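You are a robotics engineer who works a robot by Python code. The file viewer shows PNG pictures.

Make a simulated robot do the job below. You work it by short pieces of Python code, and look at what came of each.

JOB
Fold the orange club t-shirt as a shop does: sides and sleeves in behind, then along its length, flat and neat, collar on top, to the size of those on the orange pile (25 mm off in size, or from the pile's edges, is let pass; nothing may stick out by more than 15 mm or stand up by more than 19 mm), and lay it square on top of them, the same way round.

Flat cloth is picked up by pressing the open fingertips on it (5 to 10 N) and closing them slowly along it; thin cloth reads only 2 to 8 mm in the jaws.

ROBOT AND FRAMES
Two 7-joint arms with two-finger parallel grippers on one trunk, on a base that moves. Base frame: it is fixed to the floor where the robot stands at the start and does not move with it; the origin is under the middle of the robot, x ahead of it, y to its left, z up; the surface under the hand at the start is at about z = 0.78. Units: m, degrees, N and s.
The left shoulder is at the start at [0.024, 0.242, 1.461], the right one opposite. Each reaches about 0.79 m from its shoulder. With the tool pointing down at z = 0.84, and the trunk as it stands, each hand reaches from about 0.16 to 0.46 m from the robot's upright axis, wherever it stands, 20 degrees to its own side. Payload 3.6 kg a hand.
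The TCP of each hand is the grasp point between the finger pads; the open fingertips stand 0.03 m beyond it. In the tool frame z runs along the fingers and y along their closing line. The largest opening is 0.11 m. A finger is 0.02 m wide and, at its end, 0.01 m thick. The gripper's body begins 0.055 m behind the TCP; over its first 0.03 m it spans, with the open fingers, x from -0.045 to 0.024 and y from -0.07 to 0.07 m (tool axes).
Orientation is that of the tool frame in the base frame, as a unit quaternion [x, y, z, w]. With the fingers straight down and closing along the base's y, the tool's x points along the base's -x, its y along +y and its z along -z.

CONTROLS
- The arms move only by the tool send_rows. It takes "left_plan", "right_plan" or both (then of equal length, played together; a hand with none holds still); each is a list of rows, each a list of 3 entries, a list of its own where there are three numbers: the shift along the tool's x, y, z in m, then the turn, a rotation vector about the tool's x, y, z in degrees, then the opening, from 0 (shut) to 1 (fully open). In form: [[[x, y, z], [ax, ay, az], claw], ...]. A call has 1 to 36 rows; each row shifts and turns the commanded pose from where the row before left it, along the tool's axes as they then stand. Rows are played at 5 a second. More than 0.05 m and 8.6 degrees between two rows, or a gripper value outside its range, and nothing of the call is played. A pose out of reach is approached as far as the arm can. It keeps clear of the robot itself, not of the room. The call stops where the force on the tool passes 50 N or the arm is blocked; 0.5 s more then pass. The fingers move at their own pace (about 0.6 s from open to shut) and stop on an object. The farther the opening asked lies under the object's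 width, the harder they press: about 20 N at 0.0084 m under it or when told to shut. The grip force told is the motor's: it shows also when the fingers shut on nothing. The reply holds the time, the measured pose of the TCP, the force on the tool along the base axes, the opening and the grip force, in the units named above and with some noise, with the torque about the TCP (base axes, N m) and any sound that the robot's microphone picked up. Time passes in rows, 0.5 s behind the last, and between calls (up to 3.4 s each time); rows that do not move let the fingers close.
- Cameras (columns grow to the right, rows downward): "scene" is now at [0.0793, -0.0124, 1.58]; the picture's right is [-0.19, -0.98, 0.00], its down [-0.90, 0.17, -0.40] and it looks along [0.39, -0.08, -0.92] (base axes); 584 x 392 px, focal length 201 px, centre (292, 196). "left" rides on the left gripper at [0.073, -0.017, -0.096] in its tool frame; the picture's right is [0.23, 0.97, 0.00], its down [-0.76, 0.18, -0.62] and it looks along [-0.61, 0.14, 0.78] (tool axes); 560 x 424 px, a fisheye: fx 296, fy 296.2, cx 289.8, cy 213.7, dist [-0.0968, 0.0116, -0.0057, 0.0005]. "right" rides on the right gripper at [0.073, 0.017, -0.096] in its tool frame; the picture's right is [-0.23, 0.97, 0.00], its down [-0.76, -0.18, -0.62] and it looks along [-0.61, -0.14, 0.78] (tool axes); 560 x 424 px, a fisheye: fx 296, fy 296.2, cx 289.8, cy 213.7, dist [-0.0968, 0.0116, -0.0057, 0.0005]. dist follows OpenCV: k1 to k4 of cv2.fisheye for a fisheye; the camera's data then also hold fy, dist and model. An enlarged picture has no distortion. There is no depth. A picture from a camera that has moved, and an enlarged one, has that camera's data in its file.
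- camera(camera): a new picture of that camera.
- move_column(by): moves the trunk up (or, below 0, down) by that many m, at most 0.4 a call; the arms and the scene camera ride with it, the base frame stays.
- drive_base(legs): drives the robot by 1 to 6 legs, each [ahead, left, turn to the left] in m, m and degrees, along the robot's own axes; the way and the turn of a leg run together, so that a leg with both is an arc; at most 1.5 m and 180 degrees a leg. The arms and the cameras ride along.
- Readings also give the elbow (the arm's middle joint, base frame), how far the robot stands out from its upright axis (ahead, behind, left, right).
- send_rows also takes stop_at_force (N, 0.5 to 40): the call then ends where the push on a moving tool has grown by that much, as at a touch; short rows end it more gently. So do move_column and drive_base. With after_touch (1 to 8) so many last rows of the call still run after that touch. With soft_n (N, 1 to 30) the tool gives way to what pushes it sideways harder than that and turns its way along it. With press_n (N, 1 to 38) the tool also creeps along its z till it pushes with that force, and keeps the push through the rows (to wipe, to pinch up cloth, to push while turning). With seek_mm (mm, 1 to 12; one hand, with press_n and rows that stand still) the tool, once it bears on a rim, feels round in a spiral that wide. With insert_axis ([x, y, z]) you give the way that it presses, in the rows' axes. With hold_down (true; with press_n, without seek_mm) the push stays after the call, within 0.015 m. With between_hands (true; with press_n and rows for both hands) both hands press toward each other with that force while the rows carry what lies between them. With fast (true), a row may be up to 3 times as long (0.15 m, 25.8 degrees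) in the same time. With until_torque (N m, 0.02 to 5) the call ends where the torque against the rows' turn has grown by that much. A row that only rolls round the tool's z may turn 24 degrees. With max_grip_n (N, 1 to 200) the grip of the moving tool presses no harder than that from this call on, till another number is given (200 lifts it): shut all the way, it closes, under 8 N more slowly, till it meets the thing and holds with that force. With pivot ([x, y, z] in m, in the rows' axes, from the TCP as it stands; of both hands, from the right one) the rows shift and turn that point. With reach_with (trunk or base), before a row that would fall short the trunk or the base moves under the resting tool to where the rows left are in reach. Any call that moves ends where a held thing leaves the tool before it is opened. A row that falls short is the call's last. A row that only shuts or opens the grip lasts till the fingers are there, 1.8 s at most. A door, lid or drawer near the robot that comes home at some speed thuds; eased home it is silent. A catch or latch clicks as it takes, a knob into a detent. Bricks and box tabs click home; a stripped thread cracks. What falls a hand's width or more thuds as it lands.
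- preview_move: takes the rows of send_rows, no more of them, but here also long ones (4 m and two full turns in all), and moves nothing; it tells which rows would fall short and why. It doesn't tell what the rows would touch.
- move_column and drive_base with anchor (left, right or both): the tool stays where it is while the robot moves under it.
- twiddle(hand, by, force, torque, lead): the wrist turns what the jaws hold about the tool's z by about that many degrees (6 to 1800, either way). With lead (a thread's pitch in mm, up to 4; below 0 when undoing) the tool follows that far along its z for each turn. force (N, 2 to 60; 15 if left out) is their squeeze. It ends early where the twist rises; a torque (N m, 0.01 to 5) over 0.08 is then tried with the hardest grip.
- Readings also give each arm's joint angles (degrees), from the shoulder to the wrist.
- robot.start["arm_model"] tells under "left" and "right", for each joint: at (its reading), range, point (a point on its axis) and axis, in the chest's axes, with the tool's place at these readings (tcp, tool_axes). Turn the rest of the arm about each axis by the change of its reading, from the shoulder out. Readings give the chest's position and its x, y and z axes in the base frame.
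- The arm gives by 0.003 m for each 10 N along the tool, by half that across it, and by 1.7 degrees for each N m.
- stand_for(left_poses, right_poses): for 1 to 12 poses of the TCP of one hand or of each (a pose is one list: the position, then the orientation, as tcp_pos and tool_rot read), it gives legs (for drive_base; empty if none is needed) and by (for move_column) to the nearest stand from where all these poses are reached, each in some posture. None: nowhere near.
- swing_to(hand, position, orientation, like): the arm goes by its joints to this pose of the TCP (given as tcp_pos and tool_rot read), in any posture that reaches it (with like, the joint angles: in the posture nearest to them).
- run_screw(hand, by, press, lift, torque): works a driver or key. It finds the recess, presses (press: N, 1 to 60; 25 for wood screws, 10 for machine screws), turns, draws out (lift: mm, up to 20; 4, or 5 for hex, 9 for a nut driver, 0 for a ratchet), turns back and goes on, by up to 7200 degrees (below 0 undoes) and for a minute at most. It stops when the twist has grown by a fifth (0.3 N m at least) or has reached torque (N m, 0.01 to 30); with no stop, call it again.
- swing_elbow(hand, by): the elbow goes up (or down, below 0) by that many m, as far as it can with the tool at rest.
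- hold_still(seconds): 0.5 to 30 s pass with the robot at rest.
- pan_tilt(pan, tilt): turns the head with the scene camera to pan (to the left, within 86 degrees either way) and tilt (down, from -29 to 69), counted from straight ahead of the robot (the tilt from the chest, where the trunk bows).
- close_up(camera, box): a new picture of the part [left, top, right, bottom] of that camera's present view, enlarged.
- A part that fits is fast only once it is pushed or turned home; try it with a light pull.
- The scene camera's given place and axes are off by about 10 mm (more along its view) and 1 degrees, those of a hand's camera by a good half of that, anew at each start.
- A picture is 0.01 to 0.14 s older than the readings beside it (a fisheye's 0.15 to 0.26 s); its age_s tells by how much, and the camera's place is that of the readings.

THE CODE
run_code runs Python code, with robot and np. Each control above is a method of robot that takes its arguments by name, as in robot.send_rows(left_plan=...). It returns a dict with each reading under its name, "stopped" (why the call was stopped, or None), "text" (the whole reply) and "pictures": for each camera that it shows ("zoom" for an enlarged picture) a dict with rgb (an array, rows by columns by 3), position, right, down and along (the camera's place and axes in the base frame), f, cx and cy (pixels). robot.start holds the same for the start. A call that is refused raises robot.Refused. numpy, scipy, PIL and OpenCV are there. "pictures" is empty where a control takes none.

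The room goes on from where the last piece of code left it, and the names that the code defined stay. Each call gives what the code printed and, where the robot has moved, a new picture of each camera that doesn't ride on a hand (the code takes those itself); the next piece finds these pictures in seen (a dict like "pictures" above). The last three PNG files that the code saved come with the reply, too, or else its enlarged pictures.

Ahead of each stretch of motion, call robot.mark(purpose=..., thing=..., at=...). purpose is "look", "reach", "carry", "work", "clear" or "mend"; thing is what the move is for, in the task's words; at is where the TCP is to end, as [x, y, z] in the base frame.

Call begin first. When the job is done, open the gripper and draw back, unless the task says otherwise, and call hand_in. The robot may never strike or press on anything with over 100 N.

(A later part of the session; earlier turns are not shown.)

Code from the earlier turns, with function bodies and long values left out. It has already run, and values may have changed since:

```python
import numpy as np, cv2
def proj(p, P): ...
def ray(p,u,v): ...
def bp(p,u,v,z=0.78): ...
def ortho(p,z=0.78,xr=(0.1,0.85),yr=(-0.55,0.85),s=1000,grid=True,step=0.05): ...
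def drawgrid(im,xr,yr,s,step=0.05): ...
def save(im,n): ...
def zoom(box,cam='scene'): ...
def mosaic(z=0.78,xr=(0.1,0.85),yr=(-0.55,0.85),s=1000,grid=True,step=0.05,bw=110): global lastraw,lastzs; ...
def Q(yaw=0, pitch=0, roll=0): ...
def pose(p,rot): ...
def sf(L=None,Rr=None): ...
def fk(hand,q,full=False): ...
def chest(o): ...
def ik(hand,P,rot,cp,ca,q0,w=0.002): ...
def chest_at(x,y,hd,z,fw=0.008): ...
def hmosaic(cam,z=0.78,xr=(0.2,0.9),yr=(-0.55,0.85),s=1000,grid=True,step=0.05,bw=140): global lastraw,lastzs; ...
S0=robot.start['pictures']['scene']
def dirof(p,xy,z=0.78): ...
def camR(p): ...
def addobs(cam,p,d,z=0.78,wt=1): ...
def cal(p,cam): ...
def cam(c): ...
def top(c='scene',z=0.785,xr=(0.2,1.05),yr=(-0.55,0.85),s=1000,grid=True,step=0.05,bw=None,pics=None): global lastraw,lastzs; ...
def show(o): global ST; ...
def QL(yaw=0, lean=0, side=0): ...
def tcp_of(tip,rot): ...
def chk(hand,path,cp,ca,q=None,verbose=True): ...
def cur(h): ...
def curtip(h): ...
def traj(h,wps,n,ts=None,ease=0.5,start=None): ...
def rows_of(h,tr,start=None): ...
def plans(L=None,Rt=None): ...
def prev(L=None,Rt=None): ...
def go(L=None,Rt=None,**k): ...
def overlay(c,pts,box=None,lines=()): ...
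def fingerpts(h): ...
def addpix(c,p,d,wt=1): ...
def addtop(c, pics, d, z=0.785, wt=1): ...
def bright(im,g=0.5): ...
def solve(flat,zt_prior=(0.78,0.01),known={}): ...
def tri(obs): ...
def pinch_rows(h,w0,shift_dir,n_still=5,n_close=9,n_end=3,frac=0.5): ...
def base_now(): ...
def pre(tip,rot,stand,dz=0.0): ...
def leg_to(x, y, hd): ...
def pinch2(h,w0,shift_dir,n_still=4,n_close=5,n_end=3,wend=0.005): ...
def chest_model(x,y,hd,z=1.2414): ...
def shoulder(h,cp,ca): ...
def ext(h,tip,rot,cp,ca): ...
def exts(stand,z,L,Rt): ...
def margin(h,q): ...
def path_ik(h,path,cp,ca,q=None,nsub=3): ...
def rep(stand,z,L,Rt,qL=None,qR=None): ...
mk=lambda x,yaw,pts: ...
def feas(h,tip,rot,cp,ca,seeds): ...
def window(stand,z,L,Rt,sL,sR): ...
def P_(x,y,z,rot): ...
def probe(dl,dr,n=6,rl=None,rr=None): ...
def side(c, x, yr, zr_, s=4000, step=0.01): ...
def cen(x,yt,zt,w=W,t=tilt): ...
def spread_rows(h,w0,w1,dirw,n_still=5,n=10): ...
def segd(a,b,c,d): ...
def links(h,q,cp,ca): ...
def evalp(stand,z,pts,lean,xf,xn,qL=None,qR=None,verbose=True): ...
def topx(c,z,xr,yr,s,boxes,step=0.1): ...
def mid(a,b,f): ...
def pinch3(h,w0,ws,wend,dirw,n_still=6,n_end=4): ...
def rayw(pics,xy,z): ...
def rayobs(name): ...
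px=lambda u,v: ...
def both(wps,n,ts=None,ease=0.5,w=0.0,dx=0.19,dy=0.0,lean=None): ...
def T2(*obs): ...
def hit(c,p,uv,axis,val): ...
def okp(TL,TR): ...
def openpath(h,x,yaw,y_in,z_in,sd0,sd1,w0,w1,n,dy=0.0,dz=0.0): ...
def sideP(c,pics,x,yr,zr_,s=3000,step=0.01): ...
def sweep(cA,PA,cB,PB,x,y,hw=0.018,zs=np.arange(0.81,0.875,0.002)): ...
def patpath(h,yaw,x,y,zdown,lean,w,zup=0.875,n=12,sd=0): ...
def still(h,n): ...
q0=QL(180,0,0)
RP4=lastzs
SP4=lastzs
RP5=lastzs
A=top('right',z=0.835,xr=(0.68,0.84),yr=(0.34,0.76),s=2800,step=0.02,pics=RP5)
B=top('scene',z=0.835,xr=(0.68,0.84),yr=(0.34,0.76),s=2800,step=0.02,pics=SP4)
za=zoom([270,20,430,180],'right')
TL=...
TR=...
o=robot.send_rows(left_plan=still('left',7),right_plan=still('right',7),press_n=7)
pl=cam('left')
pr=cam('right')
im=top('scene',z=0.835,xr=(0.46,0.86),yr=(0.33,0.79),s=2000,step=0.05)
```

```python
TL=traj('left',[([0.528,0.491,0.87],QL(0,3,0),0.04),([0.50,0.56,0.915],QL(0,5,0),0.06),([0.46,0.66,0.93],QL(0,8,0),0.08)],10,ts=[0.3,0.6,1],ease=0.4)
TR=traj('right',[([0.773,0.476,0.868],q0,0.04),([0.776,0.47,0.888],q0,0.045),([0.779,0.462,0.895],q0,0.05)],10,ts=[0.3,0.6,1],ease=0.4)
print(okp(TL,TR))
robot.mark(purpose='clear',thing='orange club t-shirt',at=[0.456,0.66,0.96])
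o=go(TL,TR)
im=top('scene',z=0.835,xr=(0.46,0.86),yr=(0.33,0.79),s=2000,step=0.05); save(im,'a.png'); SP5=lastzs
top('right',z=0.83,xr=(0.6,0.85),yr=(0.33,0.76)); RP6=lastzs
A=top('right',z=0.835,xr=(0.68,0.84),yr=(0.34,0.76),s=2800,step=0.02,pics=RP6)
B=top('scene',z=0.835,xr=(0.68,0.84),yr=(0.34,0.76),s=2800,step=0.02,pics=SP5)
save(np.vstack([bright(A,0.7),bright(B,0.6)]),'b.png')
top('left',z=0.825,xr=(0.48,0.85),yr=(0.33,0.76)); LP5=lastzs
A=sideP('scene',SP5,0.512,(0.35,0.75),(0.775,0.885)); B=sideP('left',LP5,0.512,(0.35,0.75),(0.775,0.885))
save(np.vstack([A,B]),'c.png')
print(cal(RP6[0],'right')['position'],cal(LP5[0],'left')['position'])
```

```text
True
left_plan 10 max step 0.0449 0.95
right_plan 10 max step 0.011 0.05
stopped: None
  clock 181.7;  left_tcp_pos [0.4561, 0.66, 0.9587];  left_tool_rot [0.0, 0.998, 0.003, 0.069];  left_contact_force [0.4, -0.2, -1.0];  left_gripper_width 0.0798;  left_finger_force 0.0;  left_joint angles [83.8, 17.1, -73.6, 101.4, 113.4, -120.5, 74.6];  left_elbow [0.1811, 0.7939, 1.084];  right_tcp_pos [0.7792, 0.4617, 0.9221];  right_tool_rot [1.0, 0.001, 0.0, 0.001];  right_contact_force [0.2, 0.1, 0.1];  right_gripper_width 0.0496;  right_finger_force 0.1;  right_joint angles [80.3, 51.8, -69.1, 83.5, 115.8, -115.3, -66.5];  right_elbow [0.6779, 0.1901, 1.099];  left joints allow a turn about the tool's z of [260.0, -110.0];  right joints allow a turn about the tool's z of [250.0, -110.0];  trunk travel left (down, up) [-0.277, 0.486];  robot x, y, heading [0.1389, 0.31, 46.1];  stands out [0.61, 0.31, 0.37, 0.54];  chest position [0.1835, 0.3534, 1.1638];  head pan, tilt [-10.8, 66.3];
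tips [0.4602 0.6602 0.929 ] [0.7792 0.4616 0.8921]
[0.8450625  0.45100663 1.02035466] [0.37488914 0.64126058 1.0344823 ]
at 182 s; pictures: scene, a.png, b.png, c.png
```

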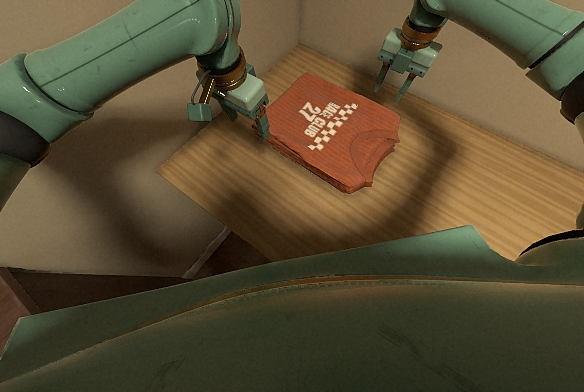

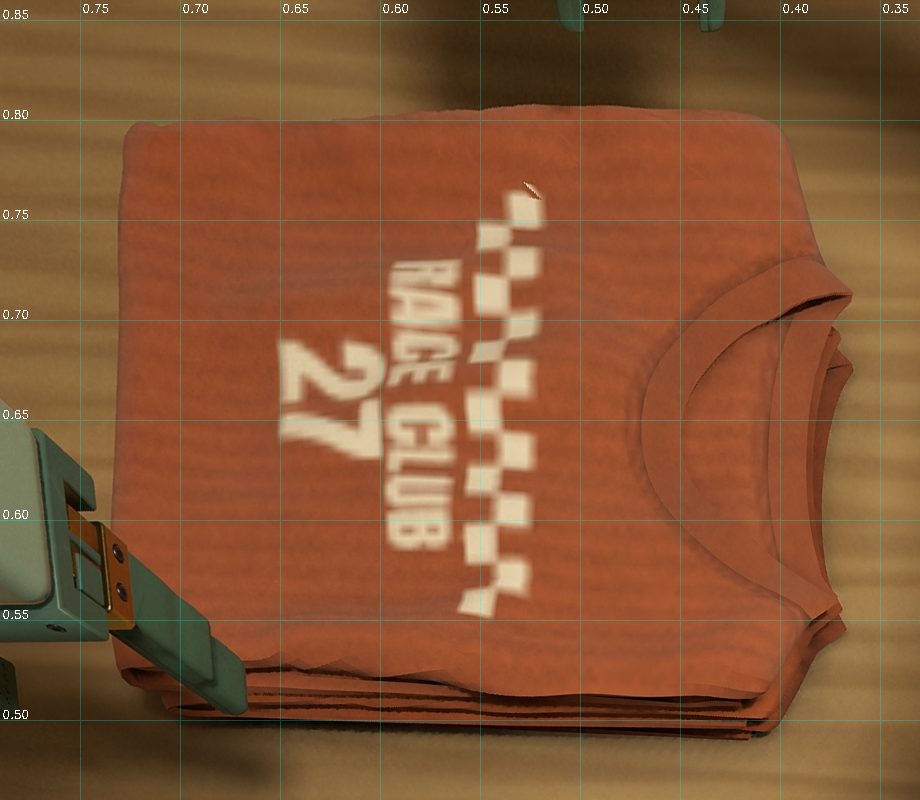

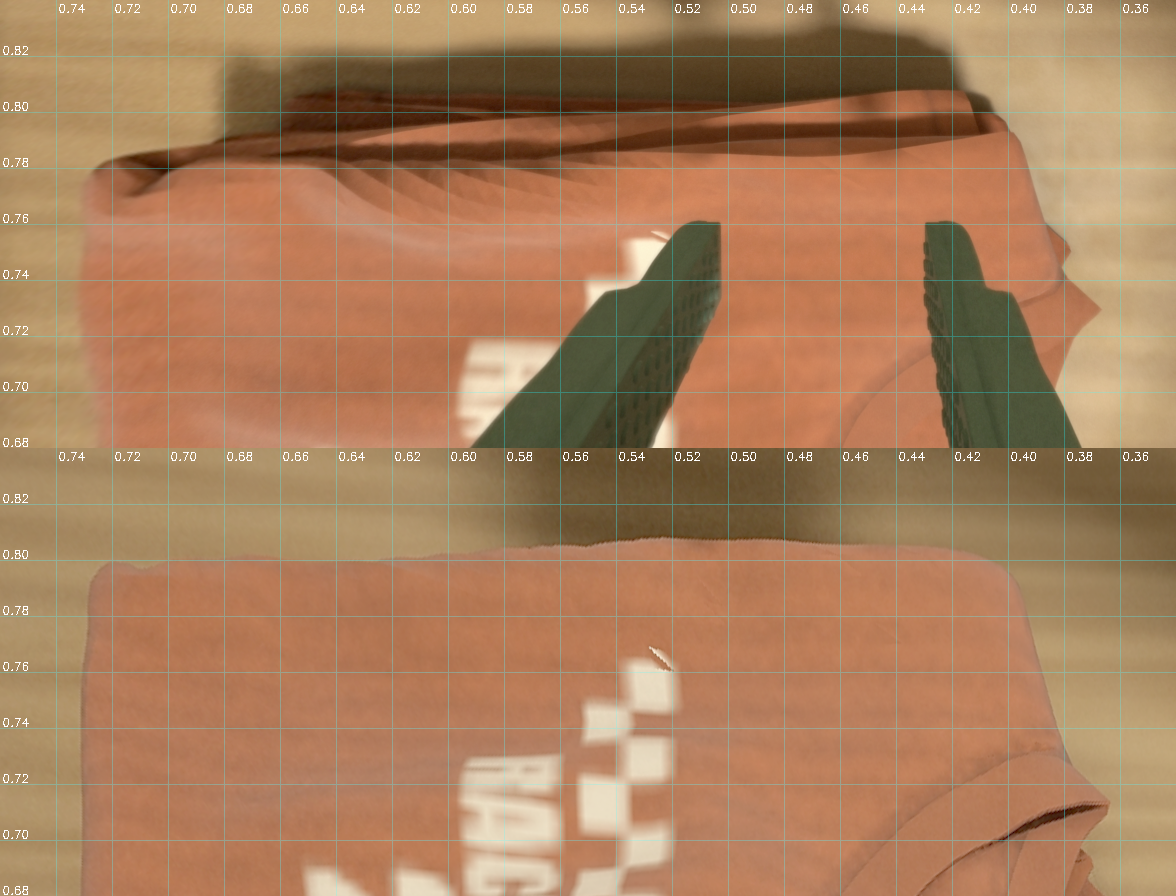

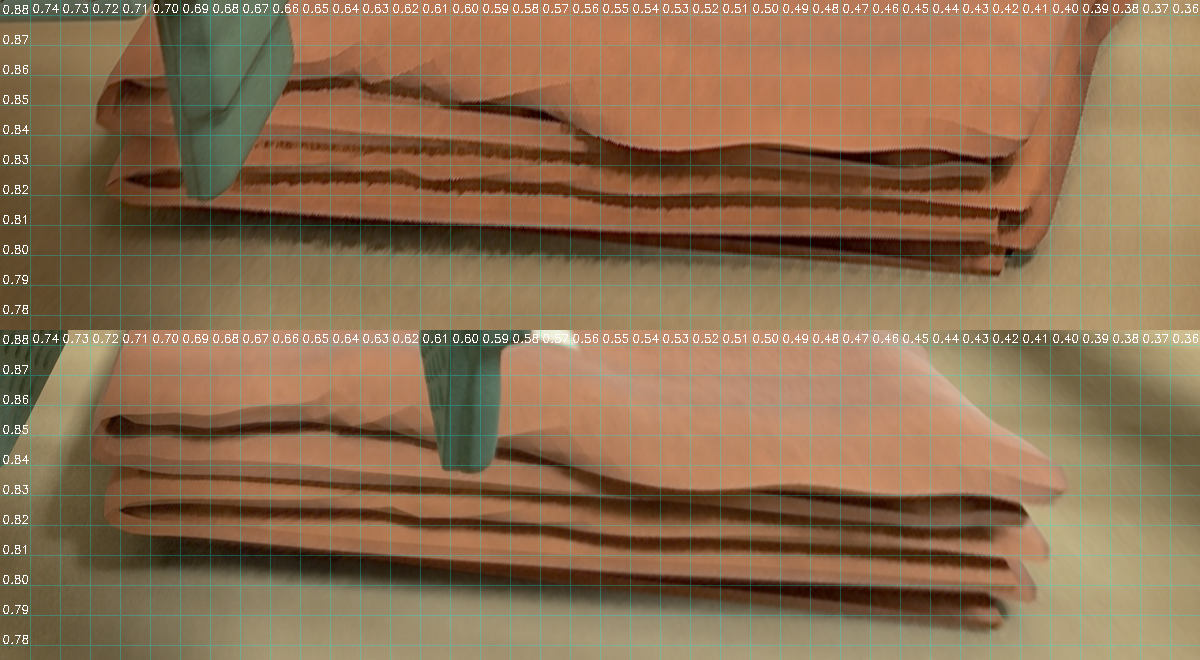

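```python
zl_=zoom([60,110,150,200],'left'); zs_n=zoom([330,172,370,199],'scene'); pl=cam('left')
save(bright(zl_['rgb'],0.8),'a.png'); save(bright(zs_n['rgb'],0.55),'b.png'); save(bright(pl['rgb'],0.8),'c.png')
```

```text
at 182 s; pictures: a.png, b.png, c.png
```

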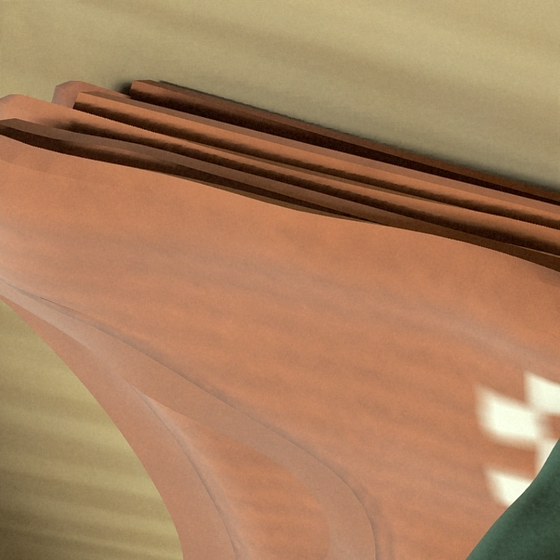

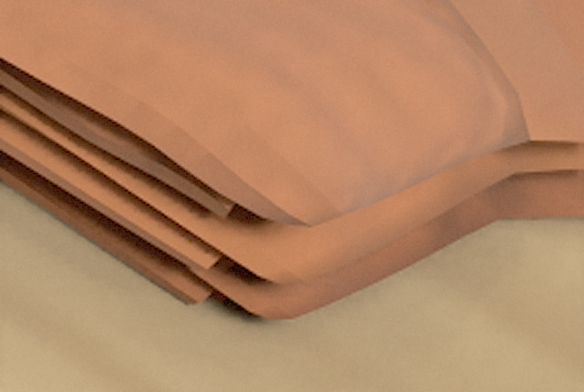

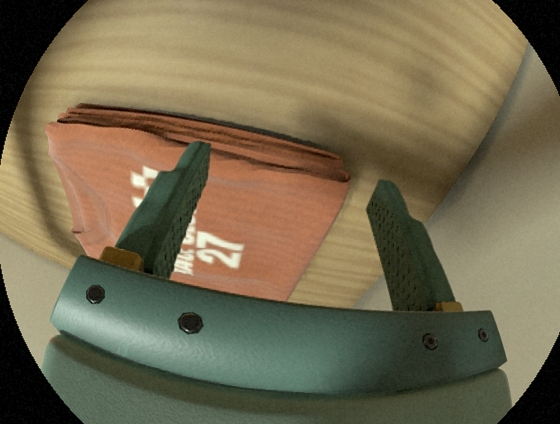

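```python
zl2_=zoom([35,90,105,160],'left'); save(bright(zl2_['rgb'],0.8),'a.png')
print('my hem',T2(('left',zl_,(10,119)),('scene',zs_n,(224,217))))
print('pile top hem',T2(('left',zl_,(80,93)),('scene',zs_n,(208,268))))
print('pile bottom hem',T2(('left',zl_,(135,80)),('scene',zs_n,(188,303))))
print('pile top shoulder',T2(('left',zl_,(12,94)),('scene',zs_n,(275,283))))
print('pile bottom shoulder',T2(('left',zl_,(72,81)),('scene',zs_n,(270,319))))
```

```text
my hem (array([0.5076, 0.4195, 0.8306]), [1.7, 1.7])
pile top hem (array([0.51  , 0.4175, 0.8078]), [1.8, 1.8])
pile bottom hem (array([0.5121, 0.4175, 0.7897]), [1.2, 1.2])
pile top shoulder (array([0.5106, 0.4064, 0.8145]), [1.8, 1.8])
pile bottom shoulder (array([0.5149, 0.4036, 0.7941]), [1.8, 1.8])
at 182 s; pictures: a.png
```

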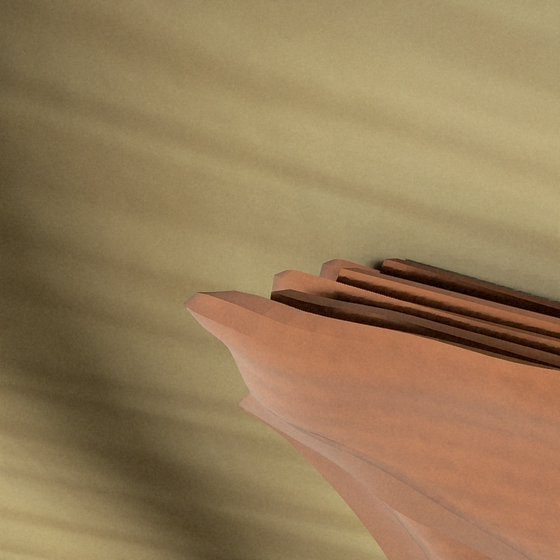

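```python
print('near shoulder',T2(('left',zl2_,(195,293)),('scene',zs_n,(310,225))))
ps=cam('scene')
for uv in [(360,75),(450,118),(500,141)]: print(hit('scene',ps,uv,2,0.783))
for ln in (-12,-16,-20,-24):
    qn=QL(180,ln,0)
    TR=traj('right',[([0.815,0.447,0.878],QL(180,ln*0.5,0),0.03),([0.828,0.438,0.845],qn,0.016),([0.822,0.437,0.823],qn,0.016),([0.795,0.437,0.823],qn,0.016)],14,ts=[0.25,0.5,0.7,1],ease=0.4)
    print(ln,okp(None,TR), 'cam',np.round(tcp_of(np.array([0.828,0.438,0.845]),qn)+qn.apply([0.073,0.017,-0.096]),3))
```

```text
near shoulder (array([0.5069, 0.4068, 0.8439]), [1.9, 1.9])
[0.9594 0.5964 0.783 ]
[0.9485 0.2647 0.783 ]
[0.947  0.1094 0.783 ]
-12 True cam [0.926 0.421 0.953]
-16 True cam [0.933 0.421 0.946]
-20 True cam [0.94  0.421 0.938]
-24 True cam [0.946 0.421 0.93 ]
at 182 s; pictures: scene
```

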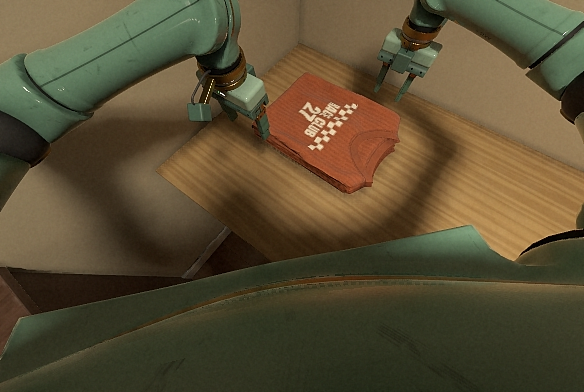

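```python
zc_=zoom([270,0,340,60],'scene'); save(bright(zc_['rgb'],0.6),'a.png')
save(cv2.resize(bright(S0['rgb'],0.7),None,fx=2,fy=2,interpolation=cv2.INTER_CUBIC),'b.png')
```

```text
at 182 s; pictures: a.png, b.png
```

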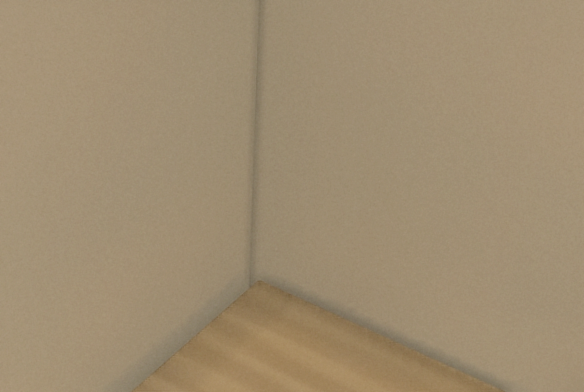

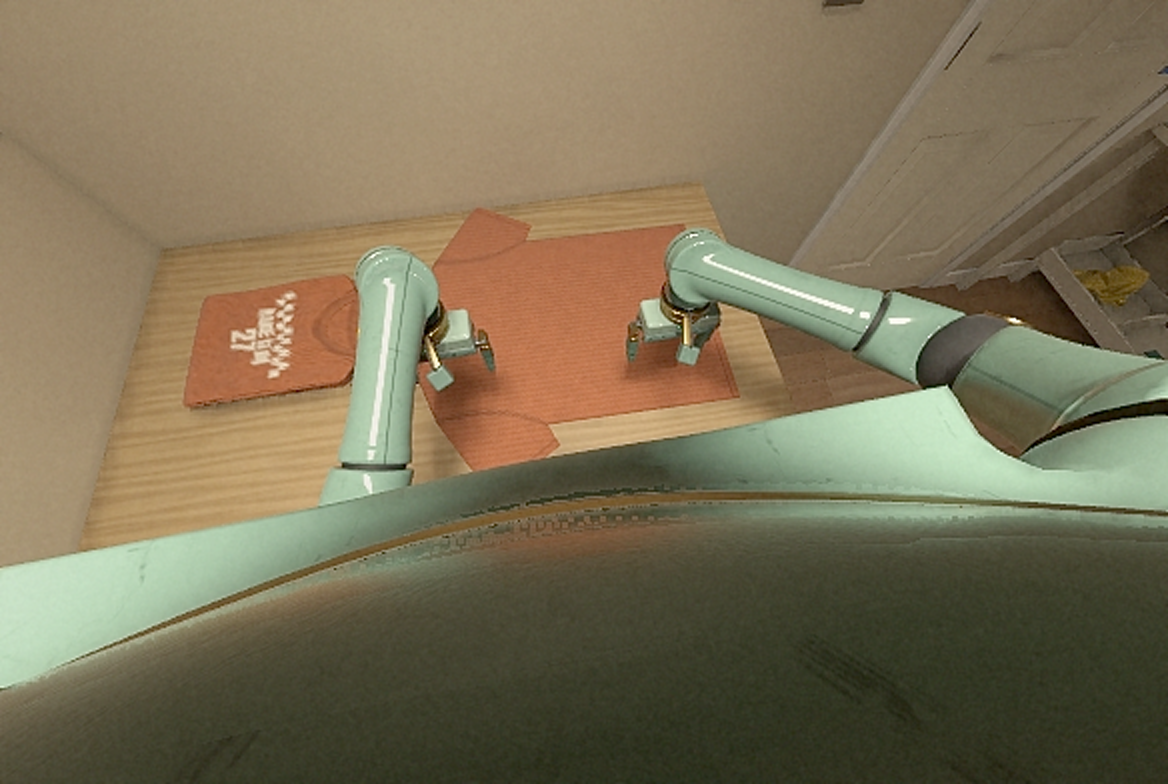

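```python
za_prev=zoom([270,20,430,180],'right')
TR=traj('right',[([0.812,0.447,0.878],q0,0.03),([0.823,0.438,0.848],QL(180,-2,0),0.016),([0.821,0.437,0.8215],QL(180,-4,0),0.016)],9,ts=[0.35,0.65,1],ease=0.4)
print(okp(None,TR))
robot.mark(purpose='reach',thing='orange club t-shirt: hem corner that sticks out',at=[0.823,0.437,0.8515])
o=go(None,TR)
za=zoom([250,120,420,290],'right'); save(bright(za['rgb'],0.7),'a.png'); save(bright(za_prev['rgb'],0.7),'b.png')
print(cal(za,'right')['position'])
```

```text
True
right_plan 9 max step 0.0191 1.03
stopped: None
  clock 183.9;  left_tcp_pos [0.4561, 0.66, 0.9586];  left_tool_rot [0.0, 0.998, 0.003, 0.069];  left_contact_force [0.1, -0.3, -0.9];  left_gripper_width 0.0798;  left_finger_force 0.1;  left_joint angles [83.8, 17.0, -73.7, 101.3, 113.4, -120.5, 74.7];  left_elbow [0.1808, 0.7941, 1.085];  right_tcp_pos [0.823, 0.4373, 0.8517];  right_tool_rot [0.999, -0.002, -0.032, -0.002];  right_contact_force [0.5, -0.2, -0.2];  right_gripper_width 0.0158;  right_finger_force 0.0;  right_joint angles [72.7, 48.6, -65.3, 66.5, 109.7, -106.7, -85.2];  right_elbow [0.67, 0.1992, 1.069];  right joints allow a turn about the tool's z of [260.0, -90.0];  trunk travel left (down, up) [-0.277, 0.486];  robot x, y, heading [0.1389, 0.31, 46.1];  stands out [0.63, 0.31, 0.37, 0.53];  chest position [0.1833, 0.3535, 1.1639];  head pan, tilt [-10.8, 66.3];
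tips [0.4602 0.6602 0.9289] [0.8211 0.4374 0.8218]
[0.89492549 0.42572725 0.94534488]
at 184 s; pictures: scene, a.png, b.png
```

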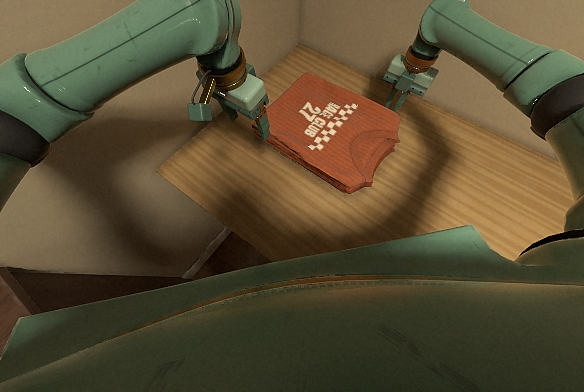

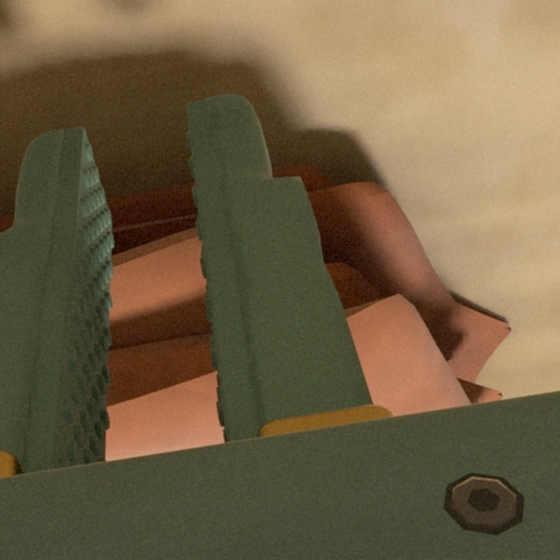

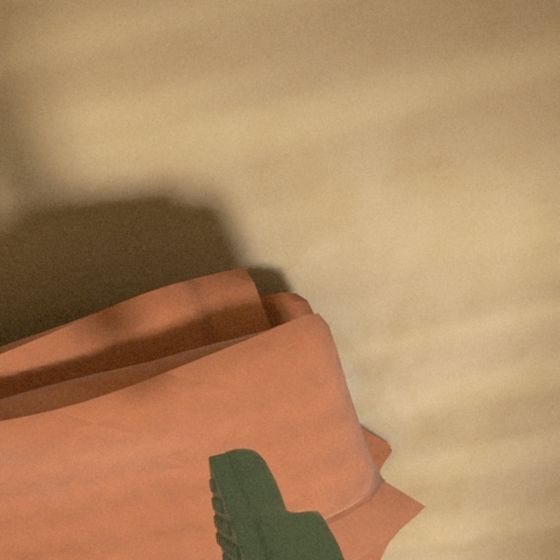

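```python
for nm,p_,uv in [('hem v2',za,(197,229)),('hem v2',za,(115,257)),('hem v1',za_prev,(190,279)),('hem v1',za_prev,(150,291)),('top edge v2',za,(210,333)),('top edge v1',za_prev,(190,351))]:
    print(nm,[hit('right',p_,uv,2,z) for z in (0.82,0.83,0.84,0.85)])
print('my shoulder',T2(('right',za,(400,294)),('right',za_prev,(316,313))))
print('pile shoulder',T2(('right',za,(372,181)),('right',za_prev,(292,293))))
print('pile neck',T2(('right',za,(510,326)),('right',za_prev,(391,447))))
print('my neck',T2(('right',za,(501,394)),('right',za_prev,(425,507))))
```

```text
hem v2 [array([0.803 , 0.4315, 0.82  ]), array([0.8104, 0.431 , 0.83  ]), array([0.8177, 0.4306, 0.84  ]), array([0.825 , 0.4301, 0.85  ])]
hem v2 [array([0.8004, 0.4474, 0.82  ]), array([0.808 , 0.4456, 0.83  ]), array([0.8155, 0.4439, 0.84  ]), array([0.823 , 0.4422, 0.85  ])]
hem v1 [array([0.805 , 0.4275, 0.82  ]), array([0.807 , 0.4286, 0.83  ]), array([0.809 , 0.4298, 0.84  ]), array([0.811, 0.431, 0.85 ])]
hem v1 [array([0.8046, 0.4384, 0.82  ]), array([0.8066, 0.439 , 0.83  ]), array([0.8086, 0.4397, 0.84  ]), array([0.8106, 0.4403, 0.85  ])]
top edge v2 [array([0.7771, 0.4334, 0.82  ]), array([0.7865, 0.4328, 0.83  ]), array([0.7959, 0.4322, 0.84  ]), array([0.8053, 0.4316, 0.85  ])]
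top edge v1 [array([0.7867, 0.4297, 0.82  ]), array([0.7896, 0.4308, 0.83  ]), array([0.7925, 0.4319, 0.84  ]), array([0.7954, 0.4329, 0.85  ])]
my shoulder (array([0.7934, 0.3995, 0.8364]), [0.3, 0.3])
pile shoulder (array([0.7899, 0.3954, 0.7976]), [0.2, 0.2])
pile neck (array([0.7257, 0.3585, 0.7833]), [0.9, 0.9])
my neck (array([0.7054, 0.3555, 0.7921]), [7.8, 7.8])
at 184 s; pictures: none, as the robot has not moved
```

```python
def ic(x,z,ln): a=np.radians(-ln); return ([x+0.01*np.cos(a),0.437,z-0.01*np.sin(a)],QL(180,ln,0),0.016)
TR=traj('right',[ic(0.806,0.8185,-6),ic(0.797,0.820,-11),ic(0.7925,0.8238,-14),ic(0.786,0.8258,-17)],9,ts=[0.25,0.55,0.75,1],ease=0.3)
print(okp(None,TR), max((p+r_.apply([0.108,0.017,-0.112]))[0] for p,r_,_ in TR))
robot.mark(purpose='work',thing='orange club t-shirt: tuck the hem corner in',at=[0.804,0.437,0.852])
o=go(None,TR,stop_at_force=4)
pr=cam('right'); save(bright(pr['rgb'],0.7),'b.png')
za=zoom([220,100,440,290],'right'); save(bright(za['rgb'],0.6),'c.png')
im=top('scene',z=0.835,xr=(0.46,0.86),yr=(0.33,0.79),s=2000,step=0.05); save(im,'a.png')
```

```text
True 0.9411946587738724
right_plan 9 max step 0.0031 2.36
stopped: None
  clock 186.1;  left_tcp_pos [0.4561, 0.6599, 0.9586];  left_tool_rot [0.0, 0.998, 0.003, 0.069];  left_contact_force [0.1, -0.4, -0.7];  left_gripper_width 0.0798;  left_finger_force 0.0;  left_joint angles [83.8, 17.0, -73.7, 101.3, 113.4, -120.5, 74.7];  left_elbow [0.1809, 0.7931, 1.084];  right_tcp_pos [0.8044, 0.4367, 0.8517];  right_tool_rot [0.989, 0.001, -0.15, -0.001];  right_contact_force [0.7, 0.2, 0.0];  right_gripper_width 0.0158;  right_finger_force 0.1;  right_joint angles [74.1, 44.7, -64.9, 55.6, 124.9, -117.1, -86.8];  right_elbow [0.669, 0.2208, 1.068];  right joints allow a turn about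 the tool's z of [280.0, -90.0];  trunk travel left (down, up) [-0.277, 0.486];  robot x, y, heading [0.1389, 0.31, 46.1];  stands out [0.65, 0.31, 0.37, 0.52];  chest position [0.1834, 0.3534, 1.1639];  head pan, tilt [-10.8, 66.3];
tips [0.4602 0.6601 0.9289] [0.7955 0.4368 0.823 ]
at 186 s; pictures: scene, b.png, c.png, a.png
```

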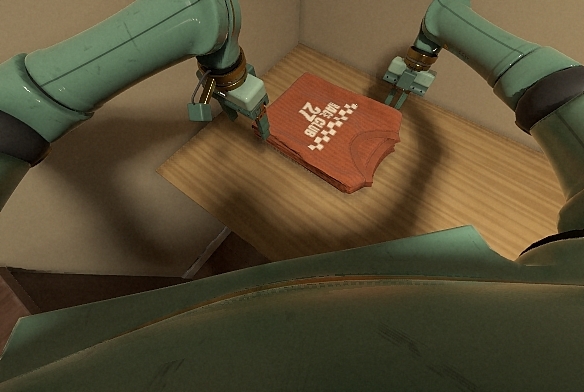

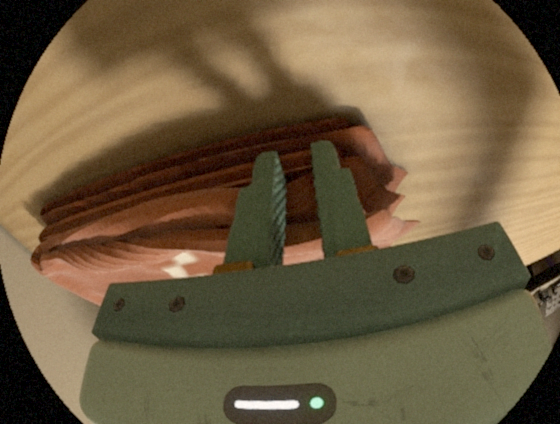

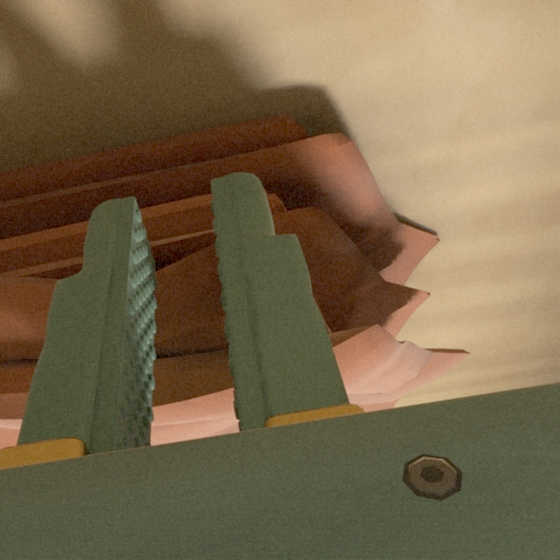

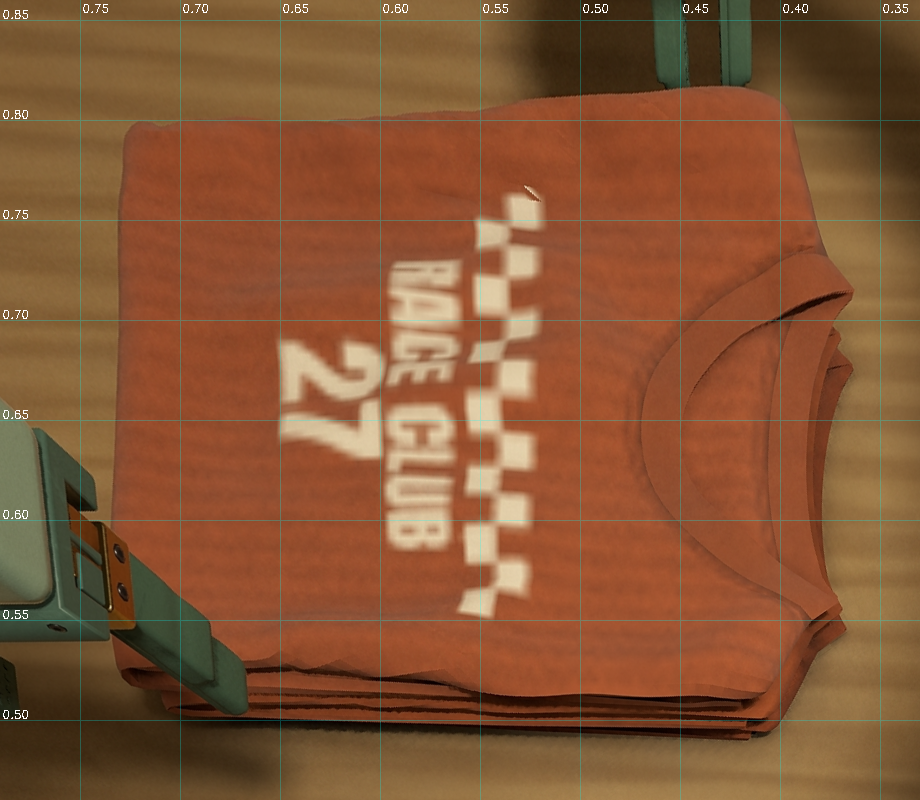

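```python
TR=traj('right',[([0.808,0.437,0.826],QL(180,-10,0),0.016),([0.821,0.437,0.836],QL(180,-3,0),0.016),([0.820,0.44,0.872],q0,0.025),([0.785,0.445,0.892],q0,0.045)],11,ts=[0.25,0.48,0.72,1],ease=0.4)
print(okp(None,TR), max((p+r_.apply([0.108,0.017,-0.112]))[0] for p,r_,_ in TR))
robot.mark(purpose='clear',thing='orange club t-shirt',at=[0.785,0.445,0.922])
o=go(None,TR)
im=top('scene',z=0.835,xr=(0.46,0.86),yr=(0.33,0.79),s=2000,step=0.05); save(im,'a.png'); SP6=lastzs
top('right',z=0.83,xr=(0.6,0.85),yr=(0.33,0.76)); RP7=lastzs
A=top('right',z=0.835,xr=(0.72,0.84),yr=(0.34,0.76),s=2800,step=0.02,pics=RP7)
A0=top('right',z=0.835,xr=(0.72,0.84),yr=(0.34,0.76),s=2800,step=0.02,pics=RP6)
B=top('scene',z=0.835,xr=(0.72,0.84),yr=(0.34,0.76),s=2800,step=0.02,pics=SP6)
save(np.vstack([bright(A0,0.7),bright(A,0.7),bright(B,0.6)]),'b.png'); print(cal(RP7[0],'right')['position'])
```

```text
True 0.9404325008417262
right_plan 11 max step 0.0212 3.69
stopped: None
  clock 188.8;  left_tcp_pos [0.4561, 0.66, 0.9586];  left_tool_rot [0.0, 0.998, 0.003, 0.069];  left_contact_force [0.2, -0.5, -0.8];  left_gripper_width 0.0798;  left_finger_force 0.0;  left_joint angles [83.8, 17.0, -73.7, 101.3, 113.4, -120.5, 74.7];  left_elbow [0.1809, 0.7931, 1.084];  right_tcp_pos [0.785, 0.4449, 0.9218];  right_tool_rot [1.0, -0.001, -0.002, 0.001];  right_contact_force [0.5, 0.2, 0.0];  right_gripper_width 0.0449;  right_finger_force 0.0;  right_joint angles [78.6, 54.1, -67.0, 84.5, 116.1, -115.9, -67.7];  right_elbow [0.6771, 0.1771, 1.097];  right joints allow a turn about the tool's z of [250.0, -110.0];  trunk travel left (down, up) [-0.277, 0.486];  robot x, y, heading [0.1389, 0.31, 46.1];  stands out [0.6, 0.31, 0.37, 0.55];  chest position [0.1833, 0.3536, 1.1638];  head pan, tilt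 [-10.8, 66.3];
tips [0.4602 0.6602 0.9289] [0.7849 0.4448 0.8918]
[0.85108576 0.43442187 1.01996822]
at 189 s; pictures: scene, a.png, b.png
```

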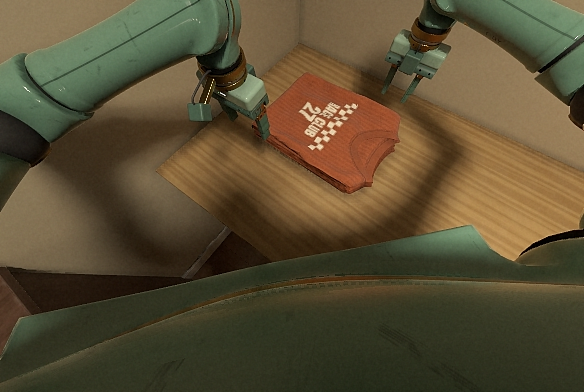

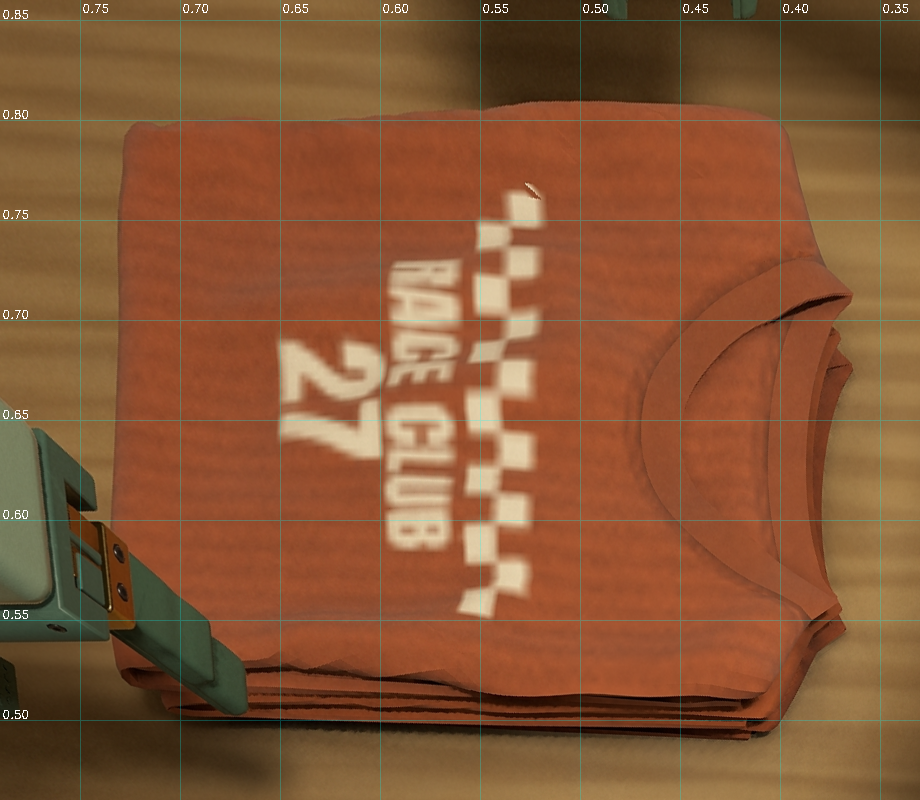

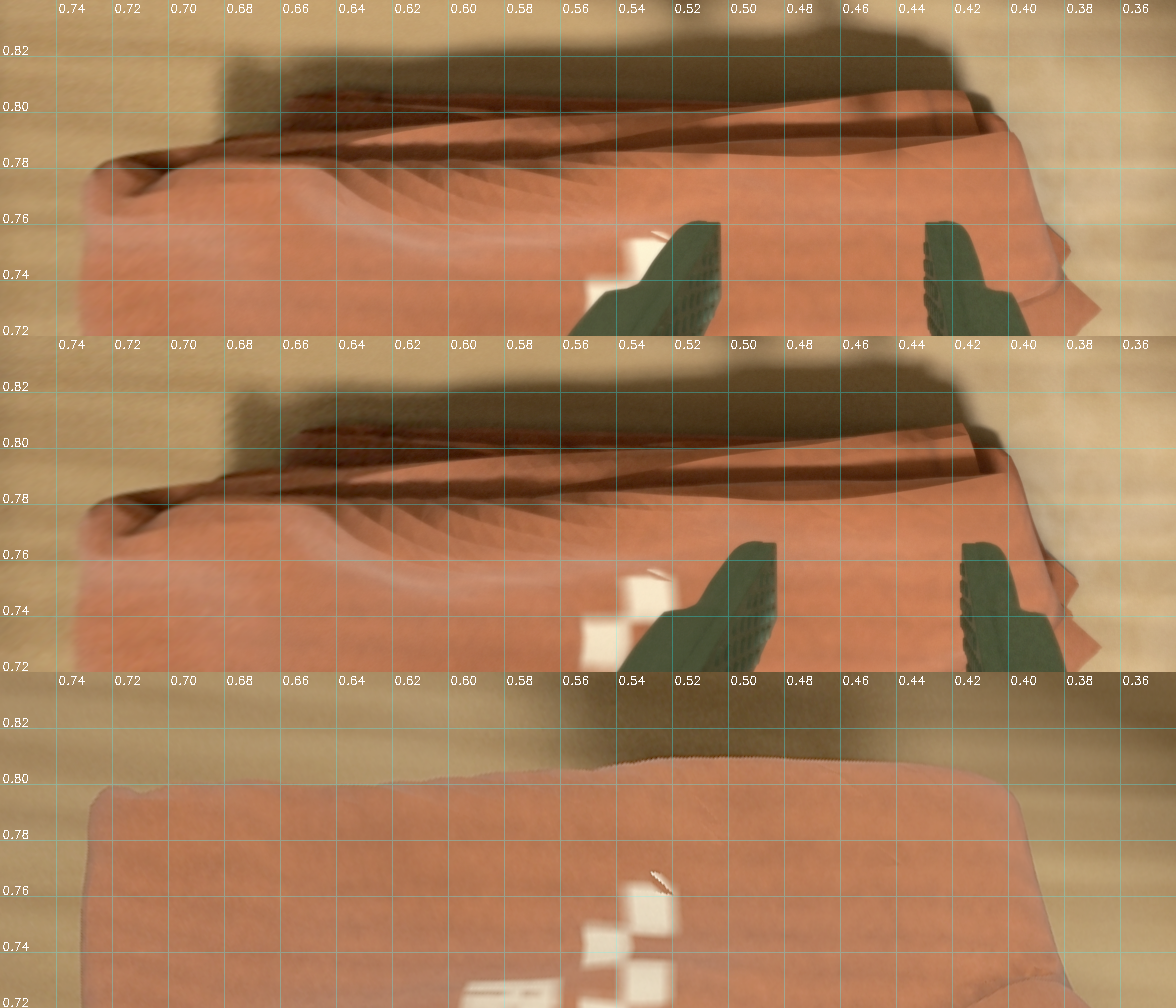

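```python
TR=traj('right',[([0.763,0.408,0.872],q0,0.008),([0.760,0.404,0.852],q0,0.002),([0.760,0.404,0.831],q0,0.002)],8,ts=[0.45,0.7,1],ease=0.4)
print(okp(None,TR))
robot.mark(purpose='reach',thing='orange club t-shirt: far shoulder',at=[0.76,0.404,0.861])
o=go(None,TR)
robot.mark(purpose='work',thing='orange club t-shirt: draw the top half over the hem corner',at=[0.77,0.404,0.857])
dx=cur('right')[1].inv().apply([0.002,0,0])
rows=still('right',6)+[[[float(dx[0]),float(dx[1]),0],[0,0,0],0.002/0.11] for _ in range(5)]
o=robot.send_rows(right_plan=rows,press_n=2.5); show(o); print(curtip('right'))
im=top('scene',z=0.835,xr=(0.46,0.86),yr=(0.33,0.79),s=2000,step=0.05); save(im,'a.png'); SP7=lastzs
pr=cam('right'); save(bright(pr['rgb'],0.7),'b.png')
top('right',z=0.83,xr=(0.6,0.85),yr=(0.33,0.76)); RP8=lastzs
A=top('right',z=0.83,xr=(0.72,0.84),yr=(0.34,0.76),s=2800,step=0.02,pics=RP8); save(bright(A,0.7),'c.png'); print(cal(RP8[0],'right')['position'])
```

```text
True
right_plan 8 max step 0.0148 0.09
stopped: None
  clock 190.7;  left_tcp_pos [0.456, 0.6599, 0.9587];  left_tool_rot [0.0, 0.998, 0.003, 0.069];  left_contact_force [0.3, -0.1, -0.9];  left_gripper_width 0.0798;  left_finger_force 0.0;  left_joint angles [83.8, 17.0, -73.7, 101.3, 113.4, -120.5, 74.7];  left_elbow [0.1812, 0.7929, 1.085];  right_tcp_pos [0.76, 0.4044, 0.8614];  right_tool_rot [1.0, -0.001, 0.0, 0.001];  right_contact_force [0.4, -0.2, 0.9];  right_gripper_width 0.0;  right_finger_force 15.8;  right_joint angles [67.9, 60.9, -66.5, 93.9, 107.6, -104.4, -70.5];  right_elbow [0.6648, 0.1321, 1.078];  right joints allow a turn about the tool's z of [240.0, -100.0];  trunk travel left (down, up) [-0.277, 0.486];  robot x, y, heading [0.1389, 0.31, 46.1];  stands out [0.56, 0.31, 0.37, 0.57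];  chest position [0.1832, 0.3535, 1.1639];  head pan, tilt [-10.8, 66.3];
tips [0.4601 0.6601 0.929 ] [0.76   0.4043 0.8314]
stopped: None
  clock 193.4;  left_tcp_pos [0.4559, 0.6601, 0.9584];  left_tool_rot [0.0, 0.998, 0.003, 0.069];  left_contact_force [0.5, -0.5, -0.9];  left_gripper_width 0.0798;  left_finger_force 0.0;  left_joint angles [83.7, 17.0, -73.7, 101.2, 113.3, -120.5, 74.6];  left_elbow [0.181, 0.7929, 1.084];  right_tcp_pos [0.769, 0.4043, 0.86];  right_tool_rot [1.0, 0.0, -0.001, 0.001];  right_contact_force [-1.4, 0.2, 2.1];  right_gripper_width 0.0;  right_finger_force 15.7;  right_joint angles [68.0, 60.3, -66.1, 91.4, 107.6, -104.3, -72.7];  right_elbow [0.666, 0.135, 1.0768];  right joints allow a turn about the tool's z of [250.0, -100.0];  trunk travel left (down, up) [-0.277, 0.486];  robot x, y, heading [0.1389, 0.31, 46.1];  stands out [0.56, 0.31, 0.37, 0.57];  chest position [0.183, 0.3532, 1.1636];  head pan, tilt [-10.8, 66.3];
[0.76894    0.40424    0.83000012]
[0.83497381 0.39351402 0.95816141]
at 193 s; pictures: scene, a.png, b.png, c.png
```

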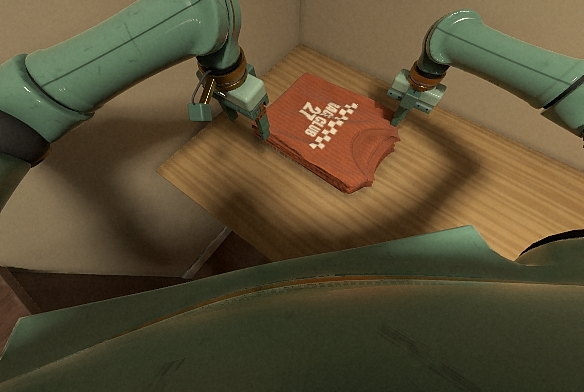

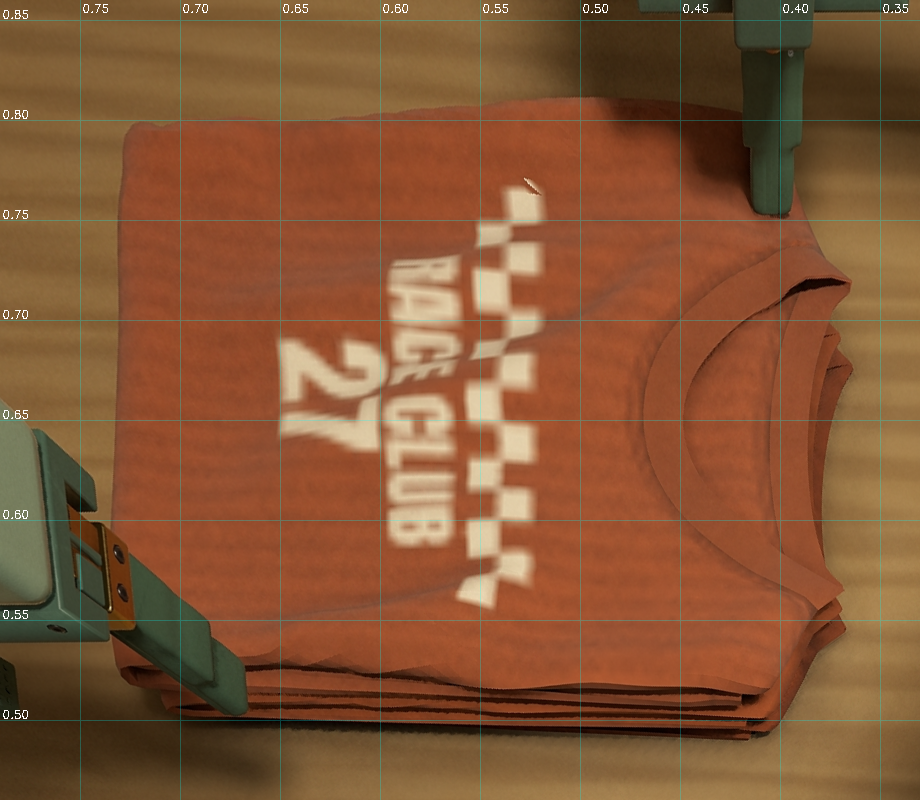

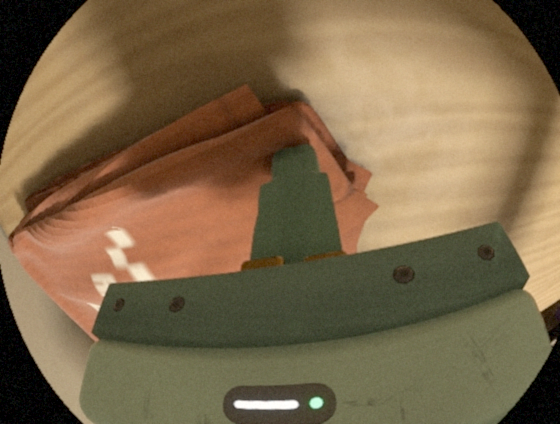

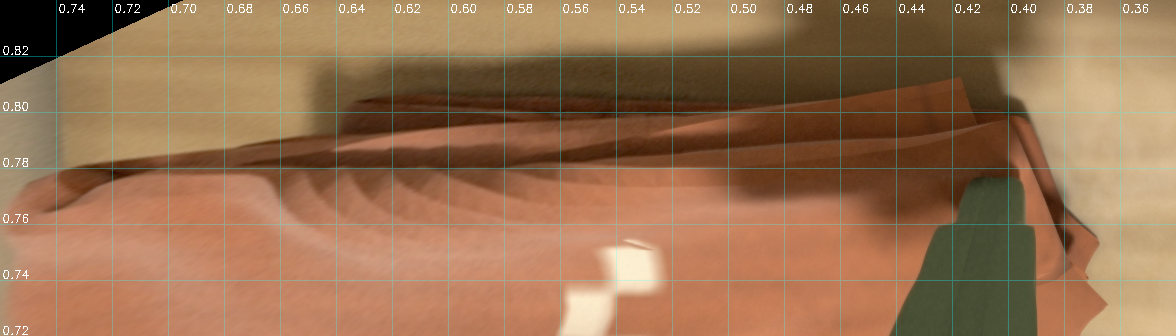

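```python
za=zoom([215,60,395,240],'right'); save(bright(za['rgb'],0.55),'a.png')
zs_n2=zoom([330,172,370,199],'scene'); zl3_=zoom([35,90,105,160],'left')
save(np.hstack([bright(zs_n['rgb'],0.55),bright(zs_n2['rgb'],0.55)]),'b.png')
save(np.hstack([bright(zl2_['rgb'],0.8),bright(zl3_['rgb'],0.8)]),'c.png')
```

```text
at 193 s; pictures: a.png, b.png, c.png
```

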